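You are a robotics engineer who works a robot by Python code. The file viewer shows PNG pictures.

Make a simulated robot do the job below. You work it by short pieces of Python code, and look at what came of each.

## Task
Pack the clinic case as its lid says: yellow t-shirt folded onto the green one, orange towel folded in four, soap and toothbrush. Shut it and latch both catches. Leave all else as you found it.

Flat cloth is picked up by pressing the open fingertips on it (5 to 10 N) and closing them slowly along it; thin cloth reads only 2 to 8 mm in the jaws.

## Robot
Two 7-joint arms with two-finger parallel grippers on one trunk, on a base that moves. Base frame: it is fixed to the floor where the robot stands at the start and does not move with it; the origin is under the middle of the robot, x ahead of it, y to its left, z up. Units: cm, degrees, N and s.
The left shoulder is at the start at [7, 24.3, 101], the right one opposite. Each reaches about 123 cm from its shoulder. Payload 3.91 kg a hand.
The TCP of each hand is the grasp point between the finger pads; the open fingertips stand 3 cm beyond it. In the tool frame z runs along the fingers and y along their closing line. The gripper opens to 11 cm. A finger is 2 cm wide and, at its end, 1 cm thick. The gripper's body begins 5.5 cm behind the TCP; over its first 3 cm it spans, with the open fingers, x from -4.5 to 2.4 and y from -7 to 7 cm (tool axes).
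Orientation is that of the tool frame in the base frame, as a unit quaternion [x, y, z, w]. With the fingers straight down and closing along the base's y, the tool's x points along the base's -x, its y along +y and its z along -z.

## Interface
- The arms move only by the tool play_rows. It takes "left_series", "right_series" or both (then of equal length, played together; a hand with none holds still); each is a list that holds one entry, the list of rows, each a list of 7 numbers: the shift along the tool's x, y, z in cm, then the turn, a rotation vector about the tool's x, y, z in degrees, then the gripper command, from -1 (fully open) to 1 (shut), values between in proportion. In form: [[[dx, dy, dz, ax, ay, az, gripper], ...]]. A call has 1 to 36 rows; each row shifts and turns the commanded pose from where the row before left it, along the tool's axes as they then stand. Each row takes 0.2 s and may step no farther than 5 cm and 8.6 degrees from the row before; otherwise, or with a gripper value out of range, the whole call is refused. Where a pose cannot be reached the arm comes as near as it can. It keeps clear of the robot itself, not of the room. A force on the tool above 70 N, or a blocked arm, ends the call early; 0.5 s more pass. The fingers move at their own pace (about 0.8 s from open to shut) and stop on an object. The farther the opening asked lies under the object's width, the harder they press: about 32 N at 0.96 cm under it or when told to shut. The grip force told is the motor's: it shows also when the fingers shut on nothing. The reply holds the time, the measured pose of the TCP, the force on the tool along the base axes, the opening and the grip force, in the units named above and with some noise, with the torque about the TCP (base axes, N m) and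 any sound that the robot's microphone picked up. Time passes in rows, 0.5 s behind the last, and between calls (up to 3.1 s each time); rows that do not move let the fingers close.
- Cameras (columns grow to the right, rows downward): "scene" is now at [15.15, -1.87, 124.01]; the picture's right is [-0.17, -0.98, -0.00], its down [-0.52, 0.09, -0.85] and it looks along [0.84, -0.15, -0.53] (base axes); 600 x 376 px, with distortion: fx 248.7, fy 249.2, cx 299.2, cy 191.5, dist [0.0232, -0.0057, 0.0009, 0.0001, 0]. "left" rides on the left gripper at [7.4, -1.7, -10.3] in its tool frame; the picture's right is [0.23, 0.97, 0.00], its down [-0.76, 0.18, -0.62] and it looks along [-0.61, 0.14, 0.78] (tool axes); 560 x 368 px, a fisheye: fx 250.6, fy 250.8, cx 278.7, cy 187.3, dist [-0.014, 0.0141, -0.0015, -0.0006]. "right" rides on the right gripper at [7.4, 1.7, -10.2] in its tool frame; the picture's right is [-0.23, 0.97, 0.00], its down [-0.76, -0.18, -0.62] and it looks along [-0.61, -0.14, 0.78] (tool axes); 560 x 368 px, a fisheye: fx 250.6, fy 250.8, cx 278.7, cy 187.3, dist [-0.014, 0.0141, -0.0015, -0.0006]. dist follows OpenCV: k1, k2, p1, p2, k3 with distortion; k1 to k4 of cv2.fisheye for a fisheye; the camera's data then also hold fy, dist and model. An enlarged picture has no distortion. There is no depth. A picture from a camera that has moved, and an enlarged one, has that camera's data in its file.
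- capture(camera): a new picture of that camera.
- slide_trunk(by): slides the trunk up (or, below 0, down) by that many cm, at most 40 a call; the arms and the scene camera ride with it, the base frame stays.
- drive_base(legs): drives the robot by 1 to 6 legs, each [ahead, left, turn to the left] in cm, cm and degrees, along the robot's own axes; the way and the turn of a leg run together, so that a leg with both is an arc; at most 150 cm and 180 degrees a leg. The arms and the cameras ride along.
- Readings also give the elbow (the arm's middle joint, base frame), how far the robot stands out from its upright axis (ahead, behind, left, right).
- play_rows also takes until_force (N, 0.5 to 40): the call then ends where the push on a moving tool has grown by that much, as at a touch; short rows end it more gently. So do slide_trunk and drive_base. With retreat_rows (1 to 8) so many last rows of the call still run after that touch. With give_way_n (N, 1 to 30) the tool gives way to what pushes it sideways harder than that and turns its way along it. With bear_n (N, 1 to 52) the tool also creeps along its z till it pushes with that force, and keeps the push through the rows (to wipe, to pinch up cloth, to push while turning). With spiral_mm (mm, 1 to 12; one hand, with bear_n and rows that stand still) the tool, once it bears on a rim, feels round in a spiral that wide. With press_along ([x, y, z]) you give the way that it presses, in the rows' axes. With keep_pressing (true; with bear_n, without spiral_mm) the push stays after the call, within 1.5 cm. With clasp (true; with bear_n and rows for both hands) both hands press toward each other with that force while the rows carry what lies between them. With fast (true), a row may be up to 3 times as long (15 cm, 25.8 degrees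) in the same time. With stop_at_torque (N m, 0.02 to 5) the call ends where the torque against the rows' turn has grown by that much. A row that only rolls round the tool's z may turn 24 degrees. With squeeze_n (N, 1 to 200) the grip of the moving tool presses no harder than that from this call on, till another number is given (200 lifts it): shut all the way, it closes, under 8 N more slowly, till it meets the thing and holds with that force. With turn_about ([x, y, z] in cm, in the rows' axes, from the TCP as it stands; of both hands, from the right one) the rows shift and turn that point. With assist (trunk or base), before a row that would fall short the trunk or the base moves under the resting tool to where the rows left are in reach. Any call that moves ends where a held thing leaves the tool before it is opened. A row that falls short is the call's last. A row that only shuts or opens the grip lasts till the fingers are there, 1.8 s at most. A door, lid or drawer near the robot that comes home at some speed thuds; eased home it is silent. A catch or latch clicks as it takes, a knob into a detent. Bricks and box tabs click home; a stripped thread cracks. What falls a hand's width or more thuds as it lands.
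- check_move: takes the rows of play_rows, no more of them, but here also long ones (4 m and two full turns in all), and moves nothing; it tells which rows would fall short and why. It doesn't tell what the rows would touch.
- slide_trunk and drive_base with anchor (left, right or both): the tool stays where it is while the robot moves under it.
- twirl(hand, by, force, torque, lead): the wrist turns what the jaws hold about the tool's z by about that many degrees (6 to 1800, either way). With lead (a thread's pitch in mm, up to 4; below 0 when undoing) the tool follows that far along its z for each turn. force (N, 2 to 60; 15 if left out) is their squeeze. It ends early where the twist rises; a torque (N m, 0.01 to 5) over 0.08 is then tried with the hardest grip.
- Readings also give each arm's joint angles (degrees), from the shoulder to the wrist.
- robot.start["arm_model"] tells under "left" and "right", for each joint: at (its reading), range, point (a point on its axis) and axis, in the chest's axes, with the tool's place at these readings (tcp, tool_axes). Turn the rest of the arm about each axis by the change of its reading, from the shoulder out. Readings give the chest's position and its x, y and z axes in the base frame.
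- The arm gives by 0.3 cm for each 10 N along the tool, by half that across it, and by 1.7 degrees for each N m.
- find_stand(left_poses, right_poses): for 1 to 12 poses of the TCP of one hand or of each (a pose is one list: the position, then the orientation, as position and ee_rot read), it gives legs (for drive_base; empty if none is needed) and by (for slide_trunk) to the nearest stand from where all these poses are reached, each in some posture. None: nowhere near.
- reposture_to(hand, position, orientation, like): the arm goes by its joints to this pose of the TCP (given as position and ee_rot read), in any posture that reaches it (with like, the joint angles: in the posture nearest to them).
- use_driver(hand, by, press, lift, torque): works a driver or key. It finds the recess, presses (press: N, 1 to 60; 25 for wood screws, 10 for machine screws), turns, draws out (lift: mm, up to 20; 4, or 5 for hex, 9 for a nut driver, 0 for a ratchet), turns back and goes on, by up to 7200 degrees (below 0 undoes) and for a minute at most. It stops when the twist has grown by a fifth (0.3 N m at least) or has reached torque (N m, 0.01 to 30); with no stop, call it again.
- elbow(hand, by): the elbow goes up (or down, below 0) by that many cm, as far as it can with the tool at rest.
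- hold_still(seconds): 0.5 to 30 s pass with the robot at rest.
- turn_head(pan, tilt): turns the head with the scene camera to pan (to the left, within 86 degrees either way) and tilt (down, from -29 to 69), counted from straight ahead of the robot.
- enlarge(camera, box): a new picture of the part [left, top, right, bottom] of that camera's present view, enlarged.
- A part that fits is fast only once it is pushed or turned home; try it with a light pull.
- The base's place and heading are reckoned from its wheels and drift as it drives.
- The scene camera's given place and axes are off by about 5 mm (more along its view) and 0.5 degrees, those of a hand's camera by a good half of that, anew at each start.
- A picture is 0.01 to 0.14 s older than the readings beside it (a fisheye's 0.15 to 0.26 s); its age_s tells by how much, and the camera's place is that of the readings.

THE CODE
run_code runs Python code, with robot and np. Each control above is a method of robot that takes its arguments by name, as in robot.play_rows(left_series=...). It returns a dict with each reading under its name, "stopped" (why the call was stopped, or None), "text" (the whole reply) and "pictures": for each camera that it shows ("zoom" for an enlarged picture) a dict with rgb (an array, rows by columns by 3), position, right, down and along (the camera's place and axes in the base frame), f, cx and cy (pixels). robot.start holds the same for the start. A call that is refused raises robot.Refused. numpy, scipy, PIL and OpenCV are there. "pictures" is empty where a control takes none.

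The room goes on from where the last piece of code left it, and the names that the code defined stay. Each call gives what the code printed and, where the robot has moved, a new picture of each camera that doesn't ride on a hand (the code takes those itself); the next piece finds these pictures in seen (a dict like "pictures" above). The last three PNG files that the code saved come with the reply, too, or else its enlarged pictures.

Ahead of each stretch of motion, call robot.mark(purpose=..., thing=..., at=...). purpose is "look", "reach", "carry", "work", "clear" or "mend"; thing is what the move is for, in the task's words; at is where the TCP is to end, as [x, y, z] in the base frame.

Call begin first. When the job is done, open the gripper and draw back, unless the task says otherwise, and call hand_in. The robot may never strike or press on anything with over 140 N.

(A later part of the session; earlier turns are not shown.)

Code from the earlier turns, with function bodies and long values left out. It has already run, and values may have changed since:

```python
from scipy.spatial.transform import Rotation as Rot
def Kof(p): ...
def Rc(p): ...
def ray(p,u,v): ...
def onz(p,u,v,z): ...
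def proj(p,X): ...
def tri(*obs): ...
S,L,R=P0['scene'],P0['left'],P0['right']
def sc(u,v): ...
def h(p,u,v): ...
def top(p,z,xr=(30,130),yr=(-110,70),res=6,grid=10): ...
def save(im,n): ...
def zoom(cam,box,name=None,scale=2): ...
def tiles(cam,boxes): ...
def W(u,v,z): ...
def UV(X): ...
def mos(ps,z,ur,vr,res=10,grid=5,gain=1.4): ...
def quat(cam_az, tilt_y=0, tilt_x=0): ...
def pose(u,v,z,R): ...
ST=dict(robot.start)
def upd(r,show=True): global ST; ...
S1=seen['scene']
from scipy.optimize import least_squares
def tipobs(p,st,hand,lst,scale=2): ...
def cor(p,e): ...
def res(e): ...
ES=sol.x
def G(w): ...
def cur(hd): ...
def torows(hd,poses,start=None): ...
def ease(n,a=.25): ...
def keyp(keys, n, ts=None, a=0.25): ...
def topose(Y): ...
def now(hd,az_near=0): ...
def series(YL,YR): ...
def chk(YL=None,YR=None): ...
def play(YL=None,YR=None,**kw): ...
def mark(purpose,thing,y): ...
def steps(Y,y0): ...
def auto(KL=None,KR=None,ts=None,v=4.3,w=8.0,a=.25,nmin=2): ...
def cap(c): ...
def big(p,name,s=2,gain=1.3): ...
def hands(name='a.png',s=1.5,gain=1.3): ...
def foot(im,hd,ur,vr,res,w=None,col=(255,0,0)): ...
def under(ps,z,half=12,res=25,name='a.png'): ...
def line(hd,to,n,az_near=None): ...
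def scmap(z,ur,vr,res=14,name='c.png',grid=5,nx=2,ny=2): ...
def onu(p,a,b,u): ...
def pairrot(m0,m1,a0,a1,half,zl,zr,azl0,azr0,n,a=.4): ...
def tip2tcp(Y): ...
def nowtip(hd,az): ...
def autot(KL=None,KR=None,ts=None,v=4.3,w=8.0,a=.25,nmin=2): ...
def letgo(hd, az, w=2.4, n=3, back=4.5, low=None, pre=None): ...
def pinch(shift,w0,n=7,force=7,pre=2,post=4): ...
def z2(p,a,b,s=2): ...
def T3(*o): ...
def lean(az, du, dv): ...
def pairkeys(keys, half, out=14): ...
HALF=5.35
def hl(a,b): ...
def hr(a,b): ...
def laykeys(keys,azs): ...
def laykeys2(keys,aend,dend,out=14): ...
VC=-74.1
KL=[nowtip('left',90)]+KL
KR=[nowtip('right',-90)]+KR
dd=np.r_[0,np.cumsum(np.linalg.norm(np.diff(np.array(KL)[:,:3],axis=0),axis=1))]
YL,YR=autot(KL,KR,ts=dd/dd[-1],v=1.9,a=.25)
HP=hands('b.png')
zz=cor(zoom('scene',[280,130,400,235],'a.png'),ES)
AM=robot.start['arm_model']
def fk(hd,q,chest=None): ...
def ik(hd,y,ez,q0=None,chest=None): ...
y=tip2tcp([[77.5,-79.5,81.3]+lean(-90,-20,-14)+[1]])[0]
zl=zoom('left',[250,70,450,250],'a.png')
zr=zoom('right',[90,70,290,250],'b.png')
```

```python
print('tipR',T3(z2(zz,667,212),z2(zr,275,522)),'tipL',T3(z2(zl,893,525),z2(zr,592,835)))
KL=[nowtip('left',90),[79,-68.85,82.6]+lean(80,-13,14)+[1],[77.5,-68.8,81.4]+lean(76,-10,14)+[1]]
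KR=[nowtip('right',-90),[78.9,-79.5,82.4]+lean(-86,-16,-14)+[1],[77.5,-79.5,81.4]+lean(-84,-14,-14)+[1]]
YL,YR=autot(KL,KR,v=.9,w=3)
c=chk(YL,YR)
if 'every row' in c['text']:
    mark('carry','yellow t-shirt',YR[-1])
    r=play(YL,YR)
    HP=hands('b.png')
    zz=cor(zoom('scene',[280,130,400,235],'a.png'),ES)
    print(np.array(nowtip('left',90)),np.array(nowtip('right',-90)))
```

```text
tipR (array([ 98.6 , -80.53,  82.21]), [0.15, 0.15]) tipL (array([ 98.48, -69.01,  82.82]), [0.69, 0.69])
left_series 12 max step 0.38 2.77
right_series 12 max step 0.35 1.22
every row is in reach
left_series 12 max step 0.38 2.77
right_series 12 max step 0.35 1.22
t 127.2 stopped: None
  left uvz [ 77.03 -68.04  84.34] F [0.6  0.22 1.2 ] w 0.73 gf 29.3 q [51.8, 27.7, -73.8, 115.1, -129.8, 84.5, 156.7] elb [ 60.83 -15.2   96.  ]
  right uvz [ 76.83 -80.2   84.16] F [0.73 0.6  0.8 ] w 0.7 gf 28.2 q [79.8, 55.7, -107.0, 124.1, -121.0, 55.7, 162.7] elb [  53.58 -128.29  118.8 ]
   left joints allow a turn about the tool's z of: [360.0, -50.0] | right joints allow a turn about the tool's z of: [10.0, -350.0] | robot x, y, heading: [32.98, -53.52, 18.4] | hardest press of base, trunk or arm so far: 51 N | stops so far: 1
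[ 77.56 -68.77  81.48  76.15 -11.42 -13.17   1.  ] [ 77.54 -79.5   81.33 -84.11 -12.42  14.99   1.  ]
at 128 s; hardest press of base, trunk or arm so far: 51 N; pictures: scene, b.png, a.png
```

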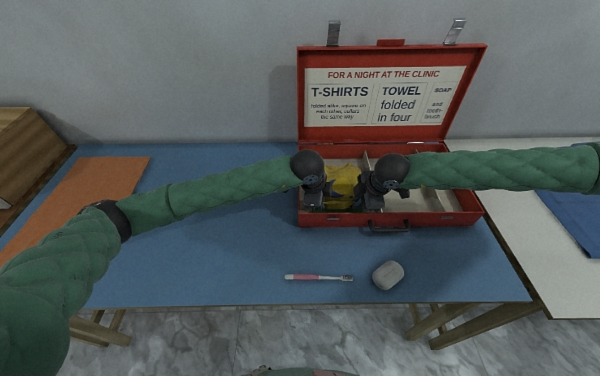

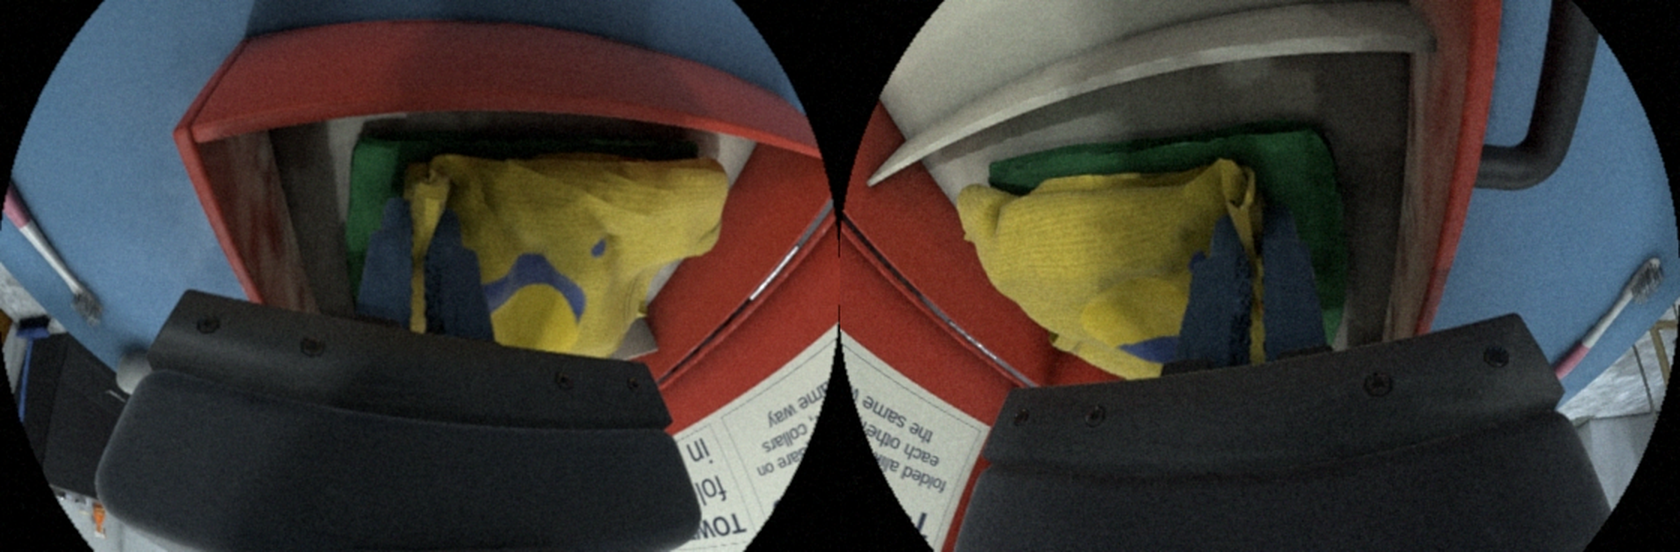

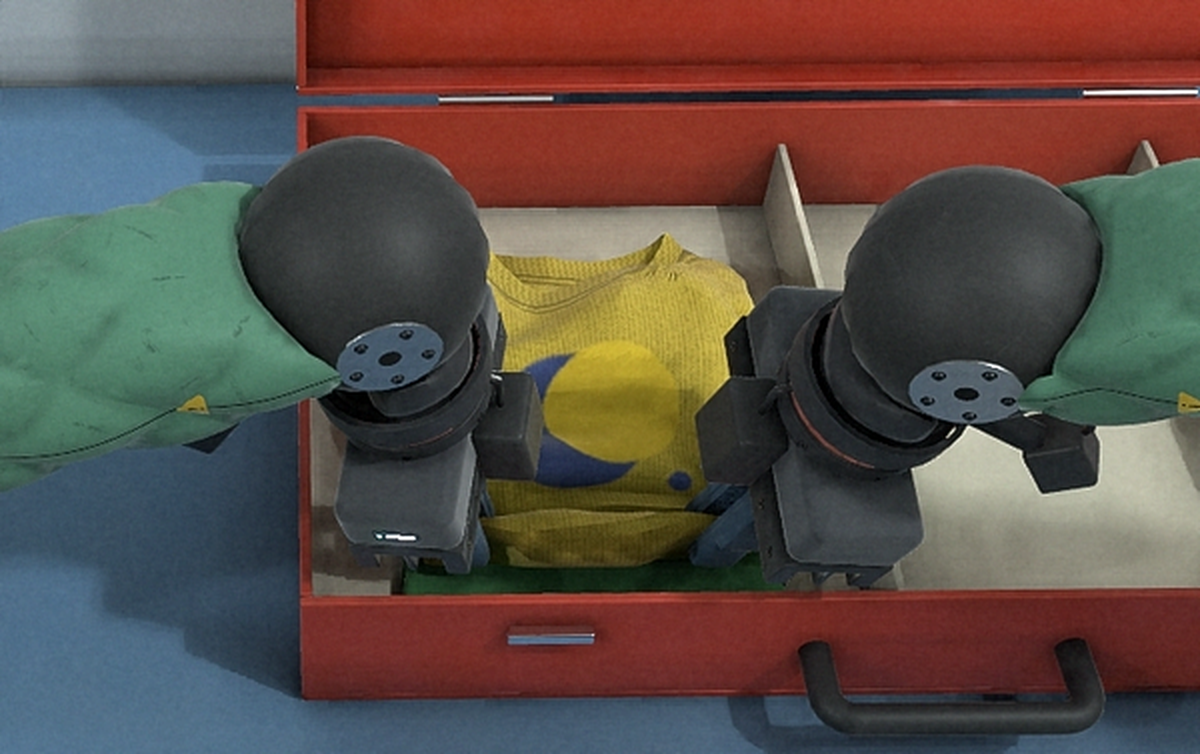

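```python
mark('clear','yellow t-shirt',[70,-96,108])
r=upd(robot.elbow(hand='left',by=13))
def letgo2(hd,az,w,shift,n=3):
    y=np.array(now(hd,az)); Y=[]
    for k in range(1,n+1):
        q=y.copy(); q[:3]+=np.array(shift)*k/n; q[6]=G(1.5+(w-1.5)*(k-1)/(n-1)); Y.append(q)
    Y.append(Y[-1].copy()); return np.array(Y),UV(quat(*y[3:6]).apply([0,0,1]))
OL,ezl=letgo2('left',90,2.6,[-.5,0,.3]); OR,ezr=letgo2('right',-90,2.6,[-.5,0,.3])
eL=OL[-1].copy(); eL[:3]-=ezl*7; eR=OR[-1].copy(); eR[:3]-=ezr*7
g4=G(5.5)
UL,UR=auto([OL[-1],eL,[80,-57,102,45,-8,-5,g4],[88,-42,111,0,-12,0,g4]],[OR[-1],eR,[73,-89,100,-50,-6,6,g4],[70,-96,109,0,0,0,g4]],ts=[0,.24,.6,1],v=3.8)
YL=np.vstack([OL,UL]);YR=np.vstack([OR,UR])
c=chk(YL,YR)
if 'every row' in c['text']:
    r=play(YL,YR)
    HP=hands('b.png')
    zz=cor(zoom('scene',[285,140,395,230],'a.png'),ES)
    _=scmap(81.5,(66,108),(-95,-55),res=20,name='c.png')
```

```text
t 129.4 stopped: None
  left uvz [ 77.07 -68.08  84.36] F [0.47 0.16 1.5 ] w 0.73 gf 28.4 q [68.5, 29.4, -92.4, 114.9, -122.5, 71.7, 165.8] elb [ 66.68 -13.79 107.8 ]
  right uvz [ 76.84 -80.22  84.16] F [0.79 0.47 0.8 ] w 0.7 gf 27.9 q [80.5, 55.6, -107.9, 124.1, -121.0, 55.3, 163.1] elb [  53.8  -128.26  119.2 ]
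   robot x, y, heading: [32.98, -53.52, 18.4] | hardest press of base, trunk or arm so far: 51 N | stops so far: 1
left_series 26 max step 2.81 7.04
right_series 26 max step 1.96 7.86
every row is in reach
left_series 26 max step 2.81 7.04
right_series 26 max step 1.96 7.86
t 135.6 stopped: None
  left uvz [ 87.9  -42.07 110.82] F [-0.16  0.47 -0.3 ] w 5.35 gf 0.1 q [88.0, 45.3, -82.9, 104.0, -79.7, 101.6, 60.6] elb [ 61.91  -1.32 125.1 ]
  right uvz [ 70.06 -96.   108.93] F [ 0.28 -0.1   0.1 ] w 5.37 gf 0.0 q [103.1, 73.3, -101.3, 132.1, -86.7, 88.1, 58.1] elb [  39.58 -136.35  129.7 ]
   left joints allow a turn about the tool's z of: [230.0, -110.0] | right joints allow a turn about the tool's z of: [110.0, -230.0] | robot x, y, heading: [32.98, -53.52, 18.4] | hardest press of base, trunk or arm so far: 51 N | stops so far: 1
at 136 s; hardest press of base, trunk or arm so far: 51 N; pictures: scene, b.png, a.png, c.png
```

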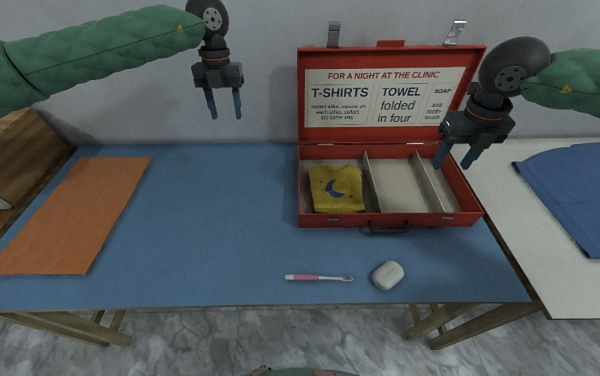

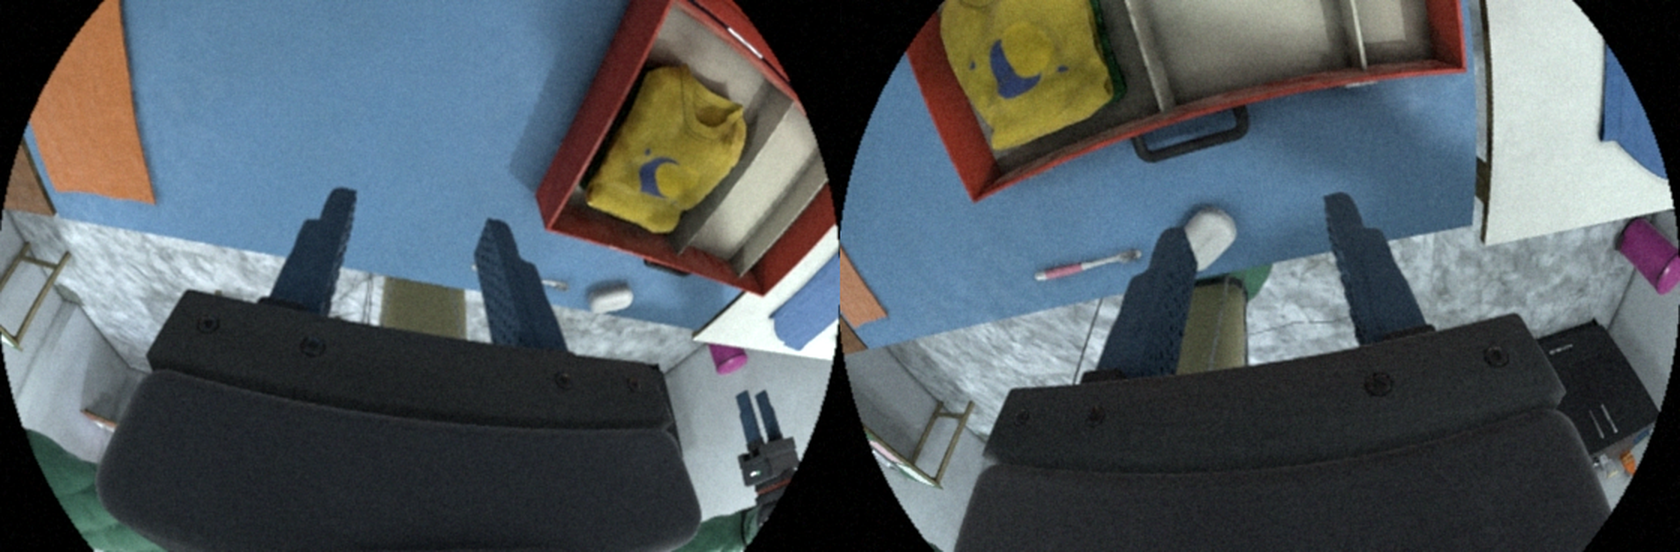

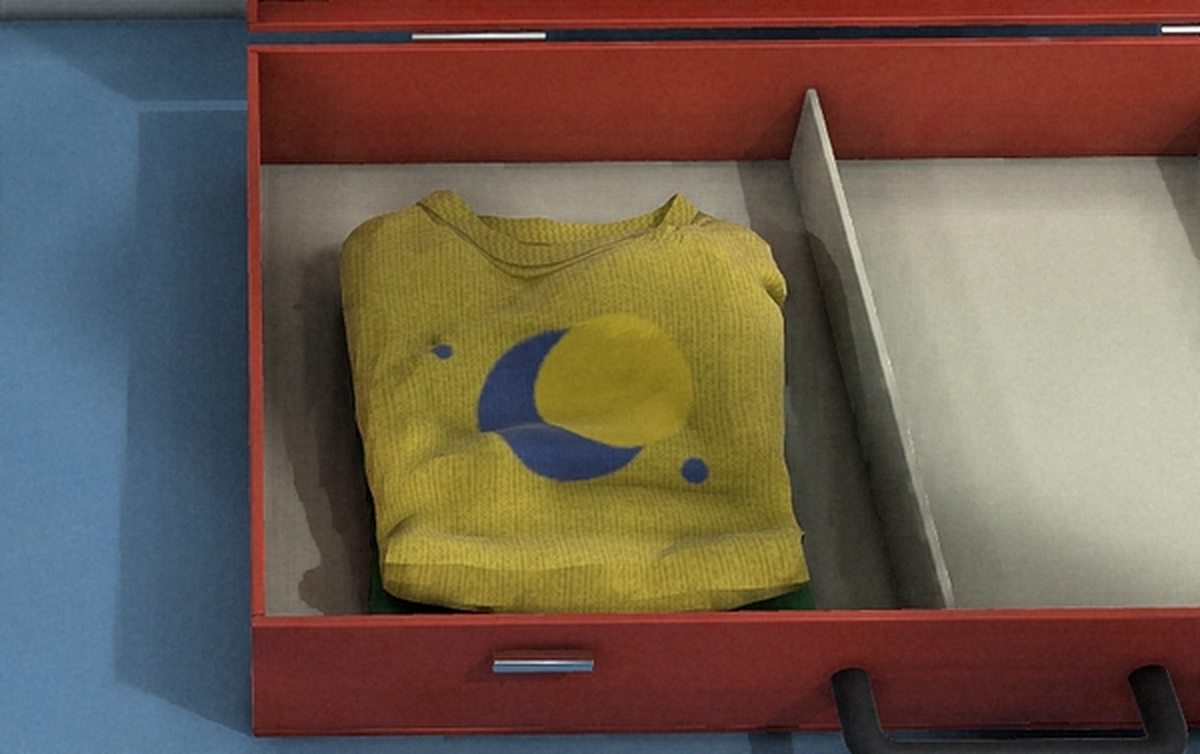

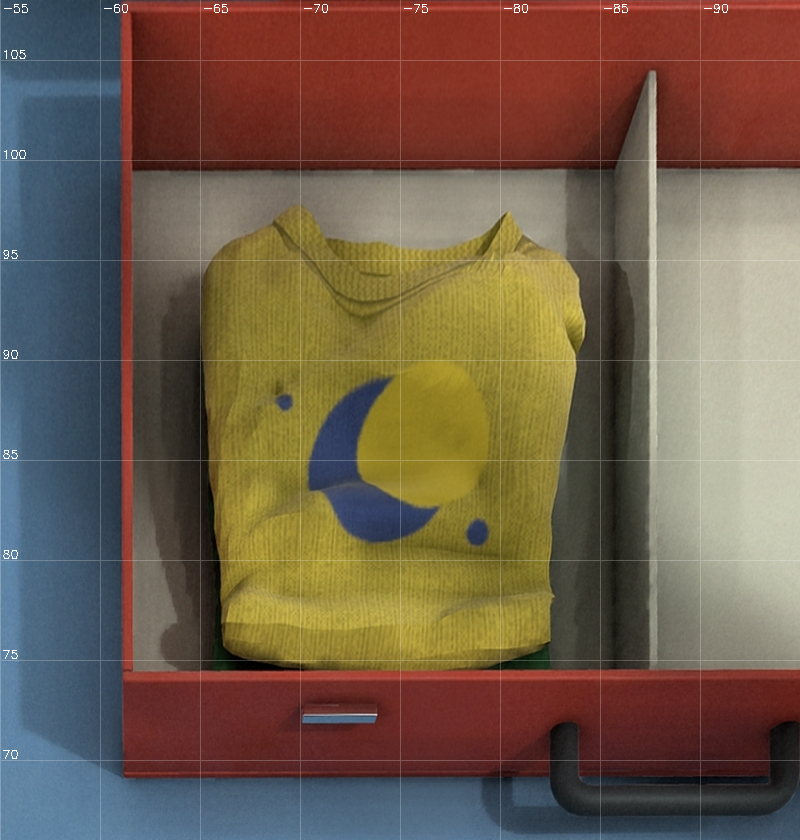

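```python
zl=zoom('left',[375,30,515,165],'a.png',1); zr=zoom('right',[55,0,205,110],'b.png',1)
print('dot1',T3(z2(zz,443,352),hl(647,152),hr(973,67)))
print('dot2',T3(z2(zz,694,470),hr(1062,69)))
print('moon tip',T3(z2(zz,568,329),hr(1001,40)))
print('moon tip2',T3(z2(zz,641,447),hr(1041,78)))
```

```text
dot1 (array([ 85.24, -68.62,  84.14]), [0.31, 0.25, 0.18])
dot2 (array([ 79.91, -78.38,  83.3 ]), [0.03, 0.03])
moon tip (array([ 85.74, -73.88,  85.08]), [0.06, 0.06])
moon tip2 (array([ 80.06, -76.26,  84.38]), [0.16, 0.16])
at 136 s; hardest press of base, trunk or arm so far: 51 N; pictures: a.png, b.png
```

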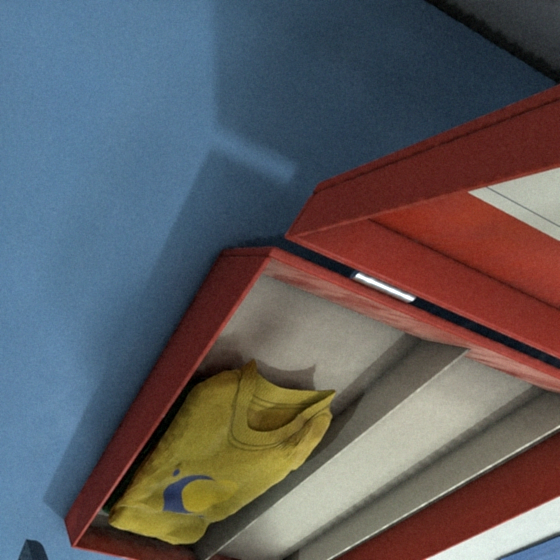

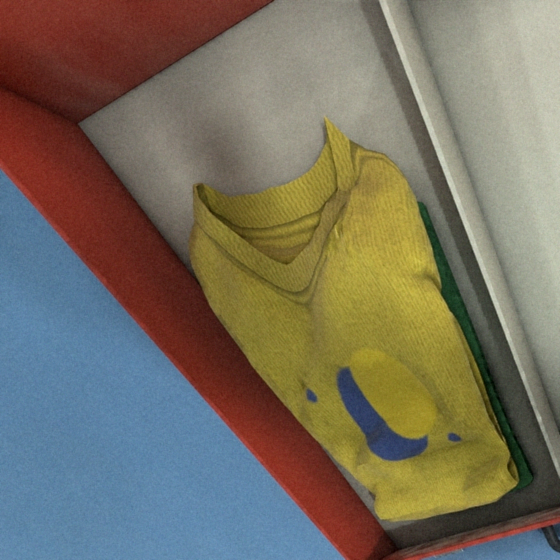

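```python
g5=G(6)
def pat(hd,az,u,v,ztop,zmin,force=6,g=g5,via=None):
    K=[nowtip(hd,az)]+([via] if via else [])+[[u,v,ztop,az,0,0,g]]
    Y=autot(K,None,v=3.8)[0]
    r=play(**{'YL' if hd=='left' else 'YR':Y})
    n=int(np.ceil((ztop-zmin)/.5)); d=(ztop-zmin)/n
    rows=[[0,0,d,0,0,0,g]]*n+[[0,0,-2.2,0,0,0,g]]*2
    return upd(robot.play_rows(**{hd+'_series':[rows]},until_force=force,retreat_rows=2))
mark('work','yellow t-shirt',[86,-74.3,84])
r=pat('right',0,86,-74.3,85.8,80.8,via=[82,-78,93,0,0,0,g5])
hp=cap('right'); big(hp,'b.png')
zz=cor(zoom('scene',[285,140,395,230],'a.png'),ES)
zl=zoom('left',[375,30,515,165],'c.png',1)
```

```text
right_series 20 max step 3.68 0.04
t 140.5 stopped: None
  left uvz [ 87.9  -41.85 110.84] F [-0.25  0.19 -0.3 ] w 5.35 gf 0.0 q [89.1, 45.5, -83.9, 104.4, -79.0, 101.2, 60.7] elb [ 61.76  -1.16 125.5 ]
  right uvz [ 85.98 -74.38  88.87] F [ 0.32 -0.    0.1 ] w 5.97 gf 0.1 q [88.5, 39.9, -107.1, 108.4, -97.9, 73.3, 69.6] elb [  64.65 -117.67  123.5 ]
   right joints allow a turn about the tool's z of: [100.0, -240.0] | robot x, y, heading: [32.98, -53.52, 18.4] | hardest press of base, trunk or arm so far: 51 N | stops so far: 1
t 144.7 stopped: None
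  left uvz [ 87.9  -41.84 110.86] F [-0.25  0.19 -0.6 ] w 5.35 gf 0.1 q [89.1, 45.5, -83.9, 104.4, -79.1, 101.1, 60.7] elb [ 61.76  -1.16 125.5 ]
  right uvz [ 85.96 -74.42  88.29] F [ 0.25  0.13 -0.1 ] w 5.97 gf 0.1 q [88.4, 39.8, -107.7, 108.1, -98.1, 72.7, 69.7] elb [  64.68 -117.57  123.4 ]
   right joints allow a turn about the tool's z of: [100.0, -240.0] | robot x, y, heading: [32.98, -53.52, 18.4] | hardest press of base, trunk or arm so far: 51 N | stops so far: 1
at 145 s; hardest press of base, trunk or arm so far: 51 N; pictures: scene, b.png, a.png, c.png
```

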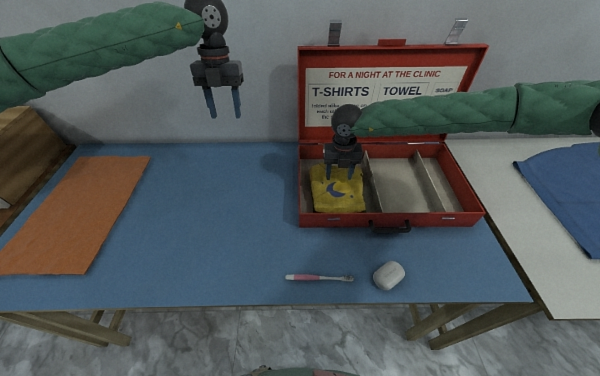

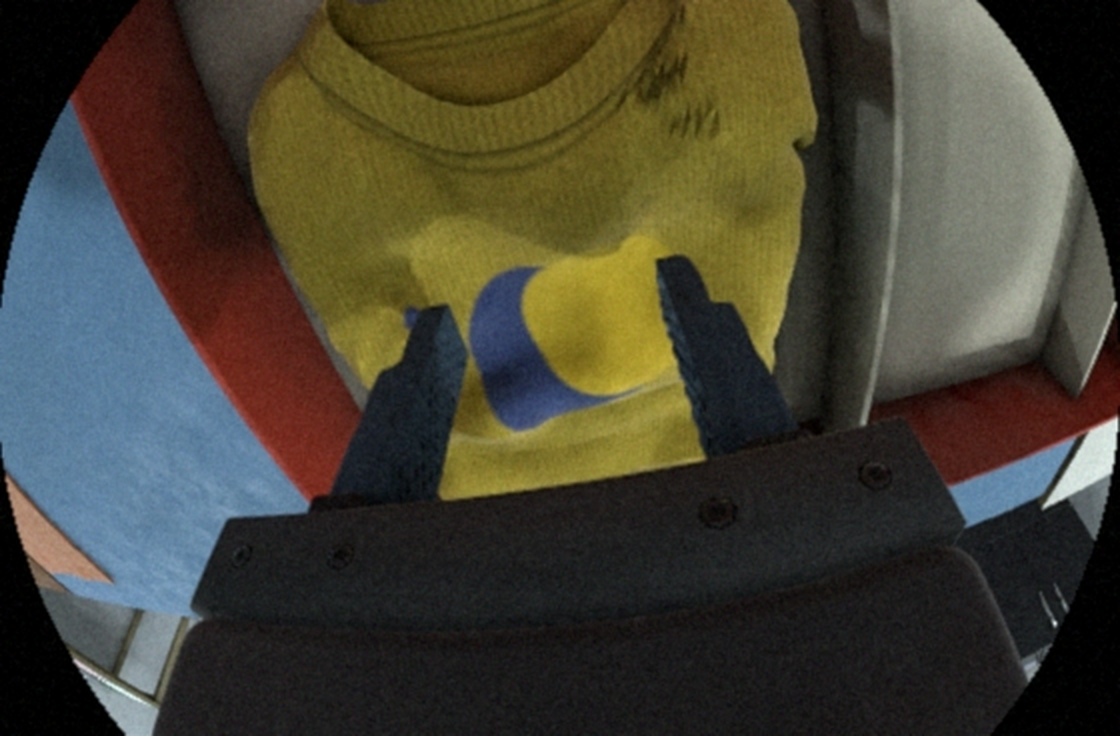

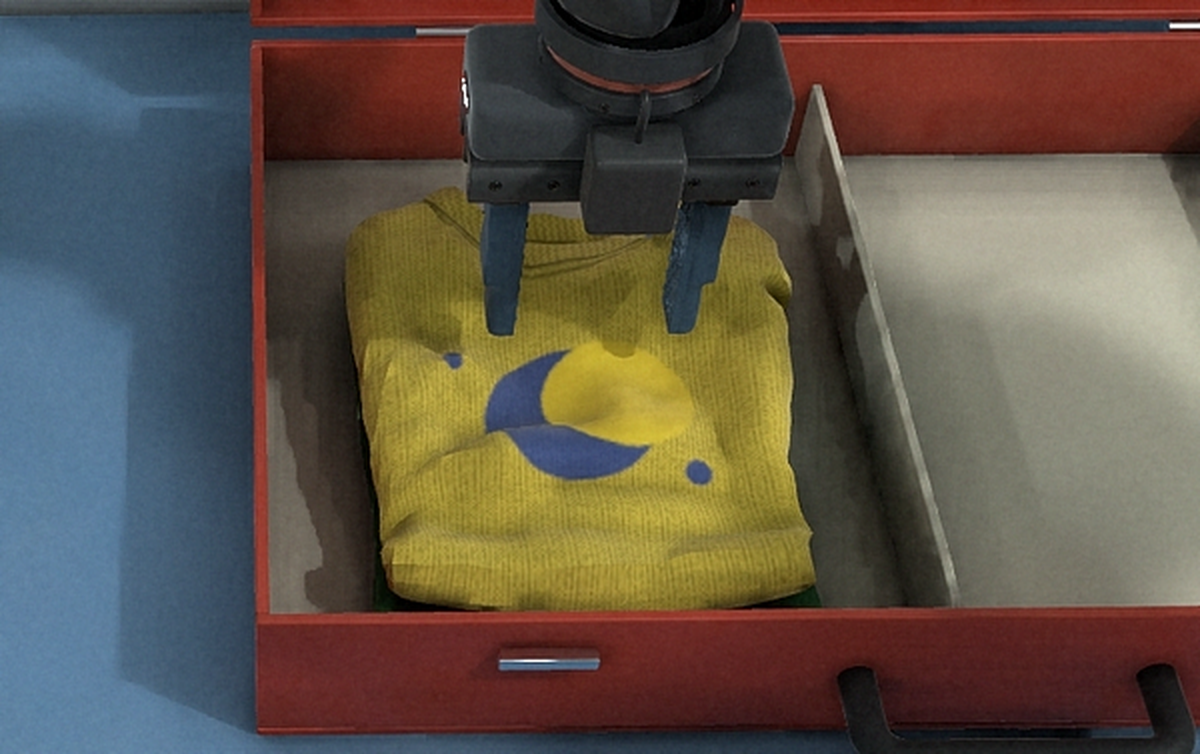

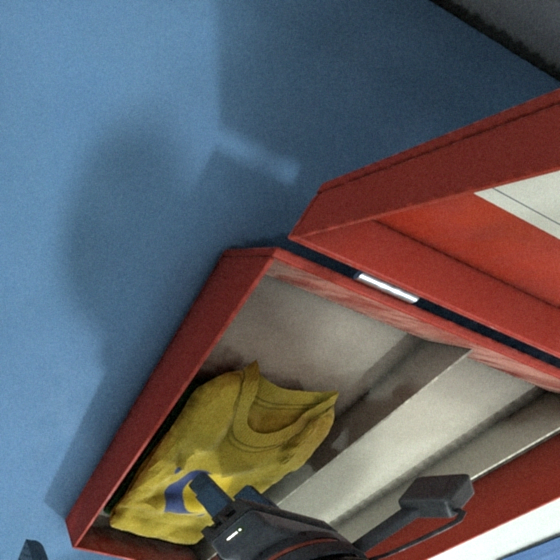

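```python
print('moon tip',T3(z2(zz,566,351),z2(hp,540,267)))
print('dot1',T3(z2(zz,454,360),z2(hp,412,318)))
print('moon bottom',T3(z2(zz,573,479),z2(hp,520,429)))
print('moon left kink',T3(z2(zz,487,430),z2(hp,482,385)))
print('neck front',T3(z2(zz,540,277),z2(hp,478,168)))
print('right kink',T3(z2(zz,770,287),z2(hp,795,146)))
print('left collar',T3(z2(zz,428,200),z2(hp,300,52)))
```

```text
moon tip (array([ 86.12, -73.86,  83.22]), [0.06, 0.06])
dot1 (array([ 85.42, -69.09,  83.57]), [0.1, 0.1])
moon bottom (array([ 79.26, -72.36,  83.85]), [0.97, 0.97])
moon left kink (array([ 81.77, -70.35,  83.39]), [0.11, 0.11])
neck front (array([ 90.03, -73.02,  83.56]), [0.06, 0.06])
right kink (array([ 89.09, -82.61,  83.91]), [0.16, 0.16])
left collar (array([ 95.52, -68.61,  82.92]), [0.19, 0.19])
at 145 s; hardest press of base, trunk or arm so far: 51 N; pictures: none, as the robot has not moved
```

```python
g6=G(9)
T=[(84,85.8,g5),(81.8,85.5,g5),(81.3,84,g5),(81.3,82.5,g5),(81.3,81.3,g5),(81.3,80.9,g5),(81.3,80.9,g5),(81.3,82.8,g5),(81.8,85.2,g5),(85,86.3,g6),(88.5,86.2,g6),(90,85.5,g6),(90.2,84,g6),(90.2,82.5,g6),(90.2,81.3,g6),(90.2,80.9,g6),(90.2,80.9,g6),(90.2,82.8,g6),(90,85.5,g6)]
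Y1=tip2tcp([[u,-74.5,z,0,0,0,g] for u,z,g in T])
_,Y2=auto(None,[Y1[-1],[84,-78,98,0,0,0,g4],[70,-90,108,0,0,0,g4]],ts=[0,.4,1],v=4.3,a=.15)
mark('work','yellow t-shirt',Y1[15])
r=play(None,np.vstack([Y1,Y2]))
hp=cap('right'); big(hp,'b.png')
zz=cor(zoom('scene',[285,140,395,230],'a.png'),ES)
_=scmap(82,(66,108),(-95,-55),res=20,name='c.png')
```

```text
right_series 29 max step 4.26 0.36
t 151.7 stopped: None
  left uvz [ 87.91 -42.01 110.87] F [-0.22  0.29 -0.4 ] w 5.35 gf 0.0 q [89.0, 45.4, -84.0, 104.1, -79.1, 101.1, 60.5] elb [ 61.82  -1.28 125.5 ]
  right uvz [ 69.94 -90.   107.95] F [ 0.47 -0.16  0.  ] w 5.48 gf 0.0 q [102.5, 66.8, -101.8, 133.6, -87.3, 86.1, 65.9] elb [  45.15 -133.89  130.4 ]
   right joints allow a turn about the tool's z of: [100.0, -230.0] | robot x, y, heading: [32.98, -53.52, 18.4] | hardest press of base, trunk or arm so far: 51 N | stops so far: 1
at 152 s; hardest press of base, trunk or arm so far: 51 N; pictures: scene, b.png, a.png, c.png
```

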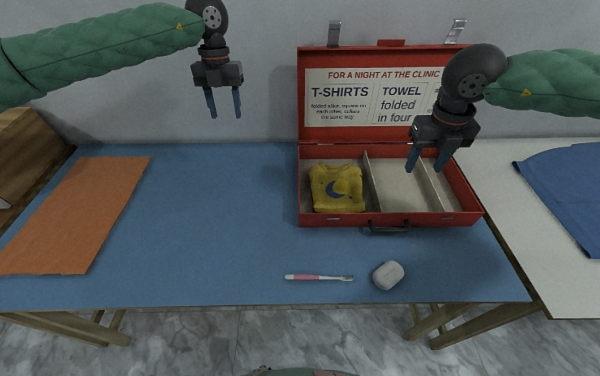

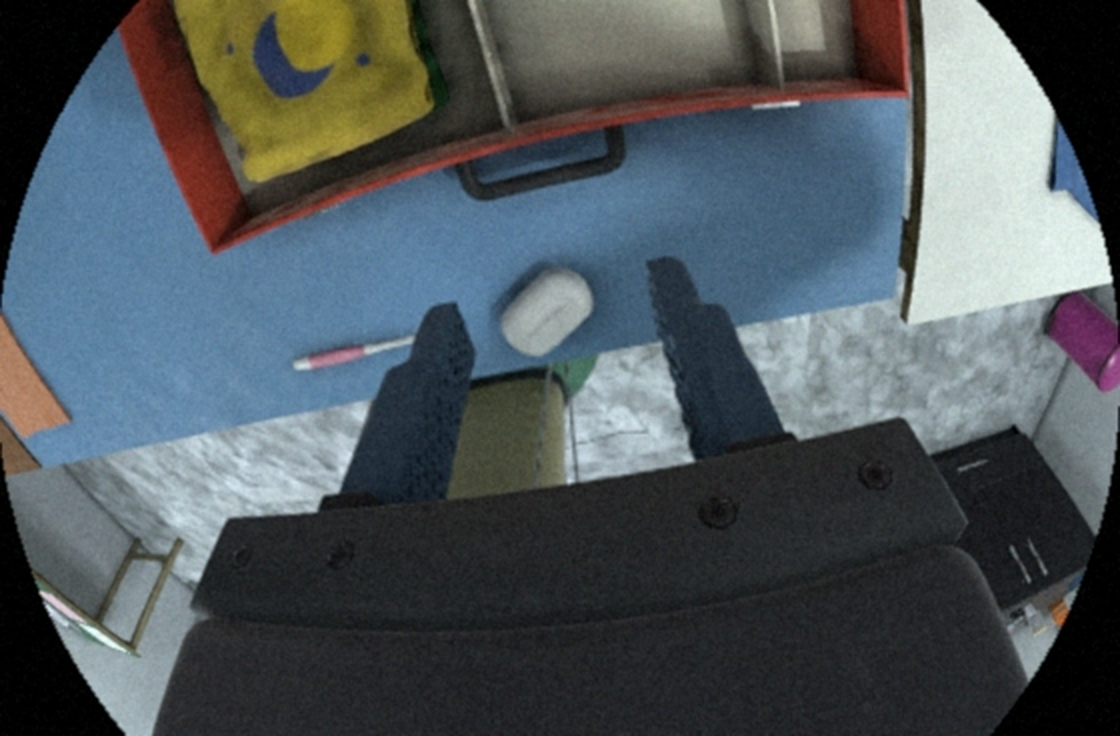

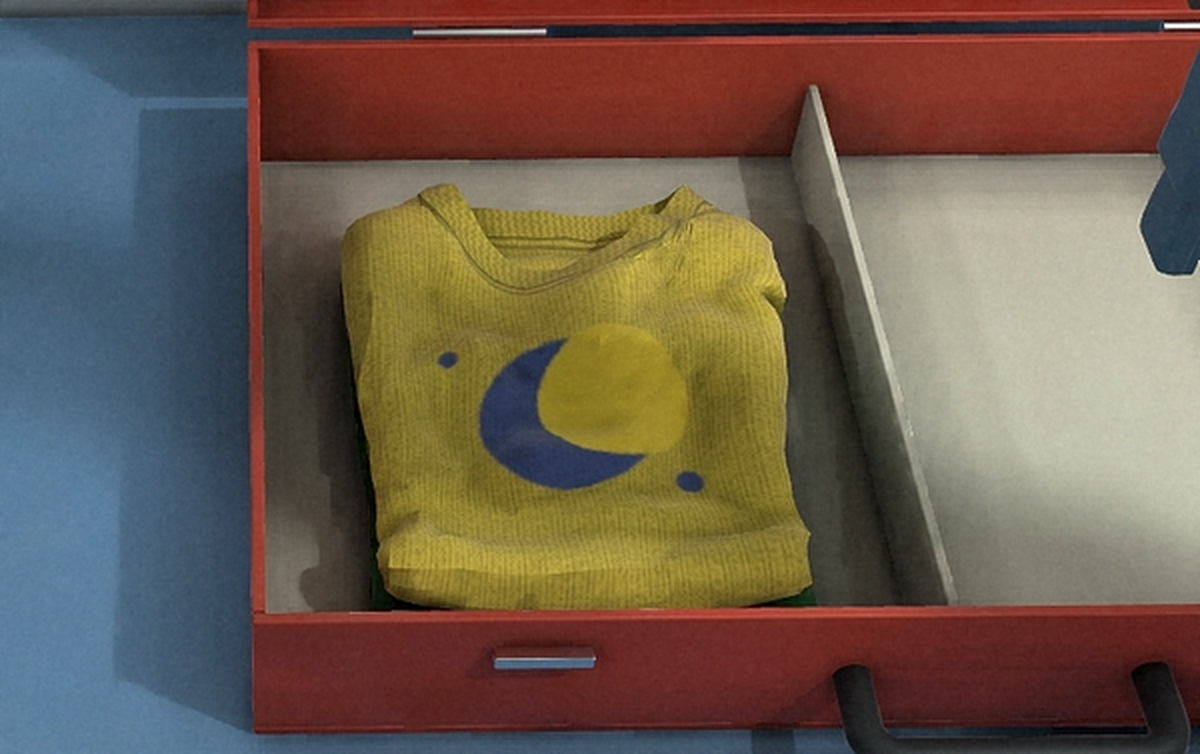

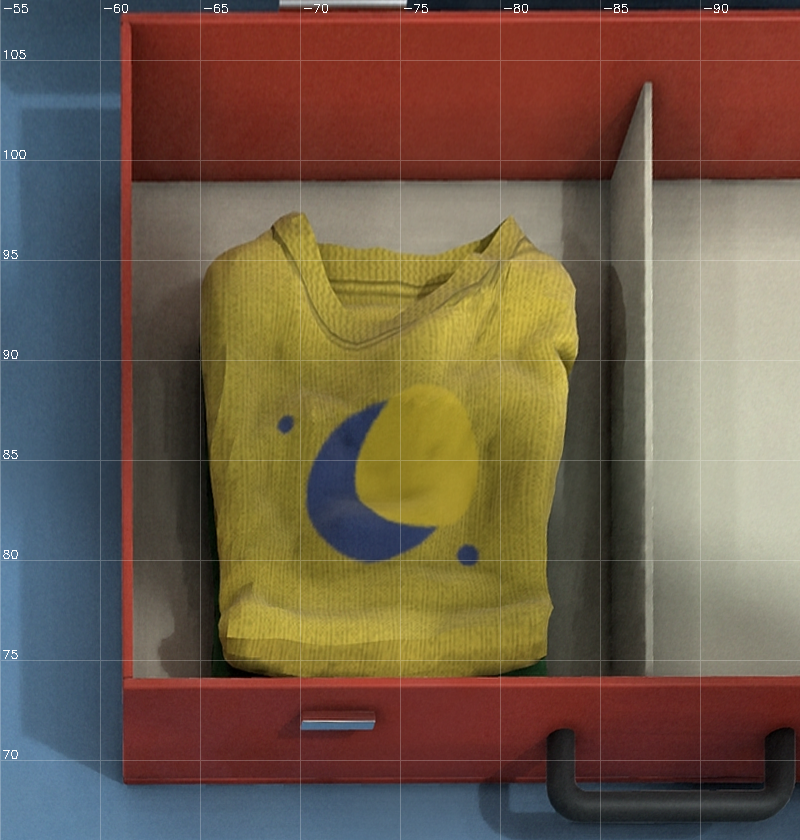

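```python
print('dot1',T3(z2(zz,448,360),z2(hp,231,49)),'dot2',T3(z2(zz,690,482),z2(hp,363,60)),'moon',T3(z2(zz,565,338),z2(hp,275,12)))
sN=cor(cap('scene'),ES); s1=cor(S1,ES); s0=cor(S,ES)
print('box top back',T3((s1,92,107),(sN,29,106.5)))
for z in(90,95): print(z,UV(onz(s1,92,107,z)),UV(onz(s1,37,168,z)))
print('box bottom front',UV(onz(s1,78,207,77)),'cab corner',UV(onz(s1,22,311,76)))
ch=(np.array(ST['chest position'])+W(0,58,0),np.array(ST['chest axes'],float).T)
for hd,ys in (('left',[[102.5,24,78.5]+lean(0,-15,0),[102.5,12.6,89]+lean(0,-15,-25),[102.5,4,80]+lean(0,-15,-45)]),('right',[[60,24,78.5]+lean(0,0,0),[60,12.6,89]+lean(0,0,-25),[60,4,80]+lean(0,0,-45),[81.4,5.4,79]+lean(90,0,0)])):
    for y in tip2tcp([a+[1] for a in ys]):
        q,e,err=ik(hd,y,120,chest=ch); print(hd,q.round(0),e,round(err,2))
```

```text
dot1 (array([ 85.39, -69.08,  83.52]), [0.0, 0.0]) dot2 (array([ 80.05, -78.3 ,  82.22]), [0.01, 0.01]) moon (array([ 86.12, -73.83,  83.99]), [0.0, 0.0])
box top back (array([109.68,  33.36,  97.77]), [0.03, 0.03])
90 [122.7   45.14  90.  ] [87.05 43.67 90.  ]
95 [114.36  37.59  95.  ] [81.87 36.24 95.  ]
box bottom front [81.19 36.32 77.  ] cab corner [48.24 32.69 76.  ]
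left [  84.   43. -109.   88. -107.   57.   54.] [ 63.23  55.12 120.  ] 0.0
left [  84.   29. -100.   88. -119.   92.   66.] [ 70.23  44.03 120.  ] 0.0
left [  86.    8. -120.   71. -113.   96.   75.] [ 75.19  25.54 120.  ] 0.0
right [  85.   -5. -115.  105. -102.   68.  113.] [ 74.65 -19.7  120.  ] 0.0
right [  85.   21. -107.  128. -116.   55.  113.] [ 72.67 -43.84 120.  ] 0.0
right [  86.   33. -127.  129. -150.   21.  128.] [ 67.93 -54.51 120.  ] 0.0
right [  85.   17. -111.  100.  -99.   68.   -5.] [ 73.67 -40.26 120.  ] 0.0
at 152 s; hardest press of base, trunk or arm so far: 51 N; pictures: none, as the robot has not moved
```

```python
mark('reach','orange towel',[88,18,111])
r=upd(robot.drive_base(legs=[[0,60,0]]))
TW=scmap(78.5,(45,118),(-15,45),res=14,name='a.png')
HP=hands('b.png')
```

```text
t 155.6 stopped: None
  left uvz [ 88.32  19.3  110.9 ] F [-0.57 -0.12 -0.3 ] w 5.35 gf 0.2 q [89.0, 45.4, -83.9, 104.1, -79.1, 101.1, 60.5] elb [ 62.34  60.16 125.5 ]
  right uvz [ 70.34 -28.67 107.91] F [ 0.5  -0.38  0.  ] w 5.48 gf 0.1 q [102.5, 66.8, -101.8, 133.6, -87.3, 86.1, 65.9] elb [ 45.45 -72.48 130.4 ]
   robot x, y, heading: [13.58, 4.95, 18.2] | hardest press of base, trunk or arm so far: 51 N | stops so far: 1
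at 156 s; hardest press of base, trunk or arm so far: 51 N; pictures: scene, a.png, b.png
```

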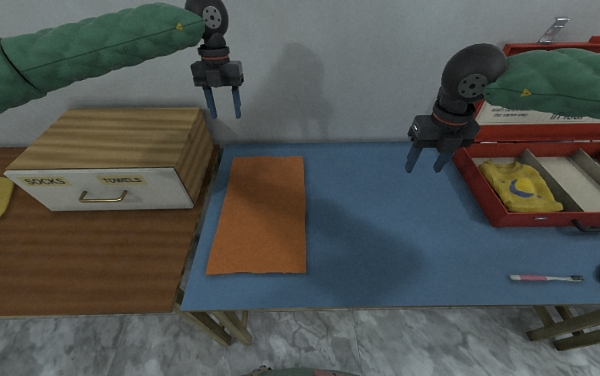

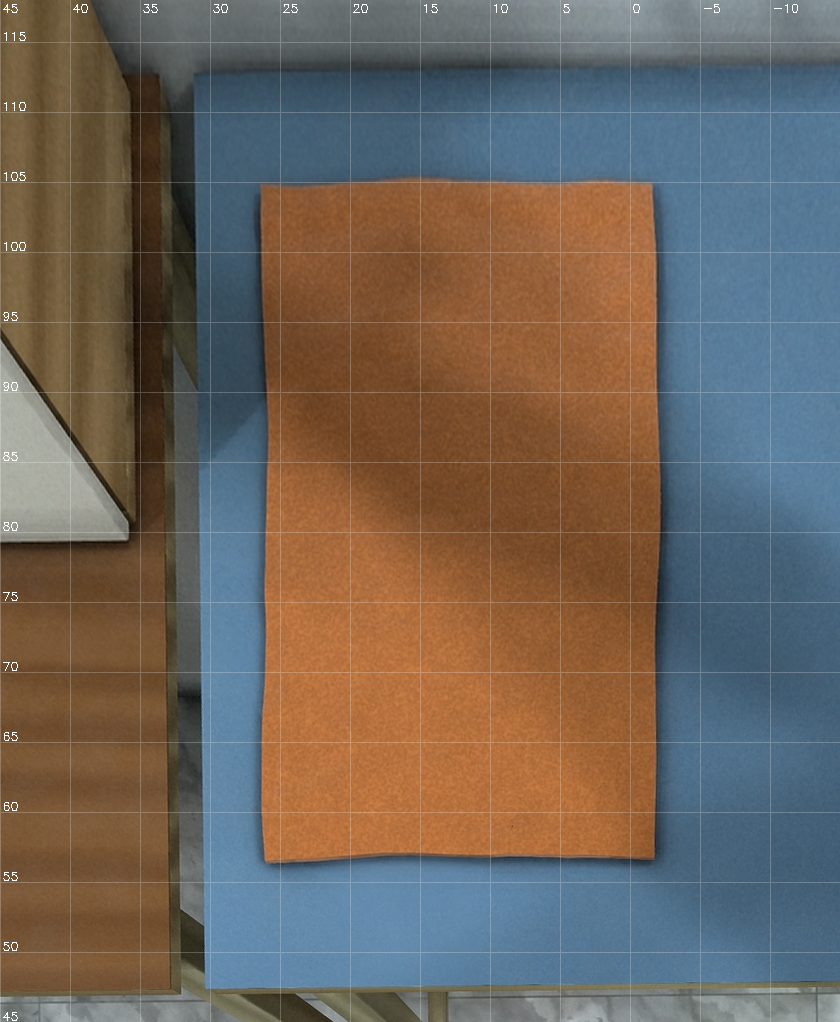

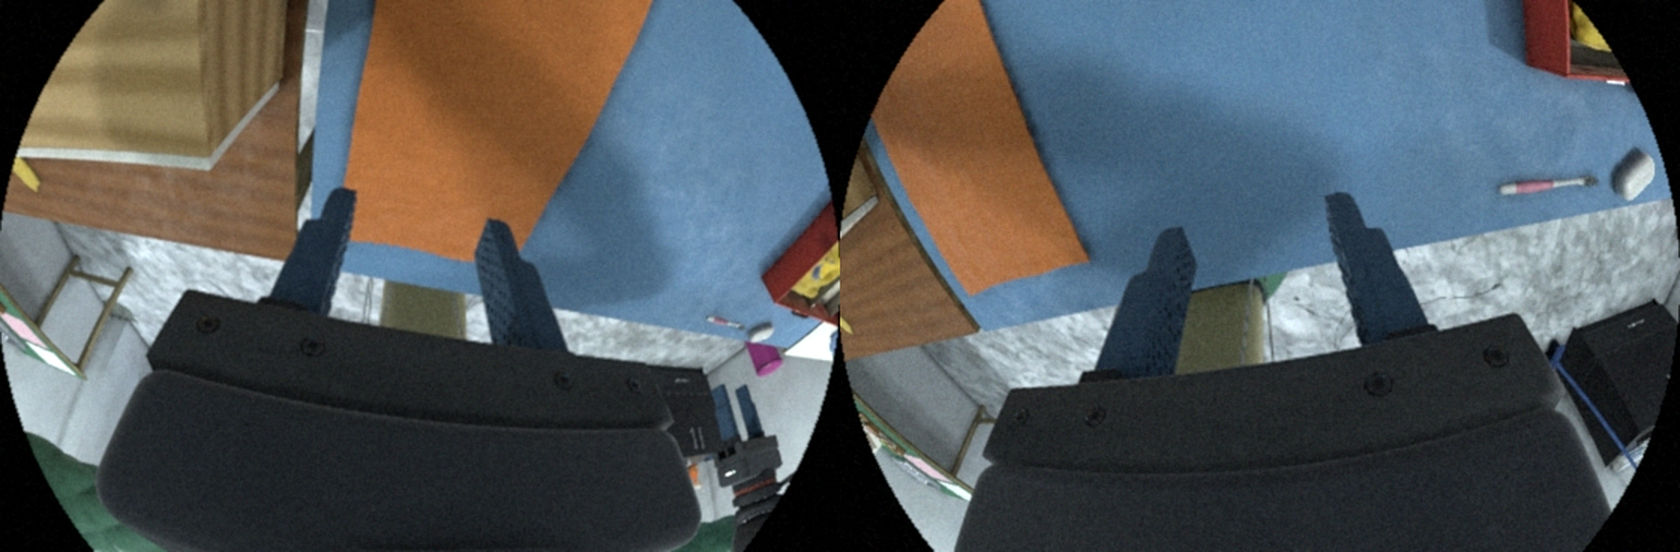

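```python
g7=G(5.0)
YL,YR=autot([nowtip('left',0),[99,22,96]+lean(0,-15,0)+[g7],[101.5,22.7,87]+lean(0,-15,0)+[g7]],[nowtip('right',0),[61,16,94]+lean(0,0,0)+[g7],[60.3,22.6,87]+lean(0,0,0)+[g7]],ts=[0,.75,1],v=4.4,a=.2)
c=chk(YL,YR)
def forearm(hd):
    pts=fk(hd,ST[hd+'_joint angles'])[2]; a,b=UV(pts[3]),UV(pts[5]); return np.array([a+(b-a)*t for t in np.linspace(0,1,6)])
if 'every row' in c['text']:
    mark('reach','orange towel',[60.3,22.6,81.5])
    r=play(YL,YR)
    print(forearm('left'))
    HP=hands('b.png')
    under([('left',HP[0]),('right',HP[1])],78.5)
```

```text
left_series 21 max step 2.11 3.14
right_series 21 max step 4.4 0.03
every row is in reach
left_series 21 max step 2.11 3.14
right_series 21 max step 4.4 0.03
t 160.9 stopped: None
  left uvz [100.73  22.77  89.83] F [-0.09  0.03  0.  ] w 5.05 gf 0.0 q [77.0, 44.5, -89.8, 96.2, -113.2, 73.1, 55.6] elb [ 61.9   59.46 116.6 ]
  right uvz [60.4  22.71 89.94] F [ 0.41 -0.03  0.  ] w 5.18 gf 0.1 q [86.5, 2.8, -106.1, 115.2, -101.0, 77.1, 113.9] elb [ 75.48 -23.4  121.5 ]
   left joints allow a turn about the tool's z of: [230.0, -120.0] | right joints allow a turn about the tool's z of: [60.0, -280.0] | robot x, y, heading: [13.59, 4.94, 18.2] | hardest press of base, trunk or arm so far: 51 N | stops so far: 1
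[[ 62.32  60.06 116.2 ]
 [ 68.9   52.66 114.73]
 [ 75.47  45.25 113.27]
 [ 82.05  37.85 111.81]
 [ 88.62  30.44 110.34]
 [ 95.19  23.03 108.88]]
at 161 s; hardest press of base, trunk or arm so far: 51 N; pictures: scene, b.png, a.png
```

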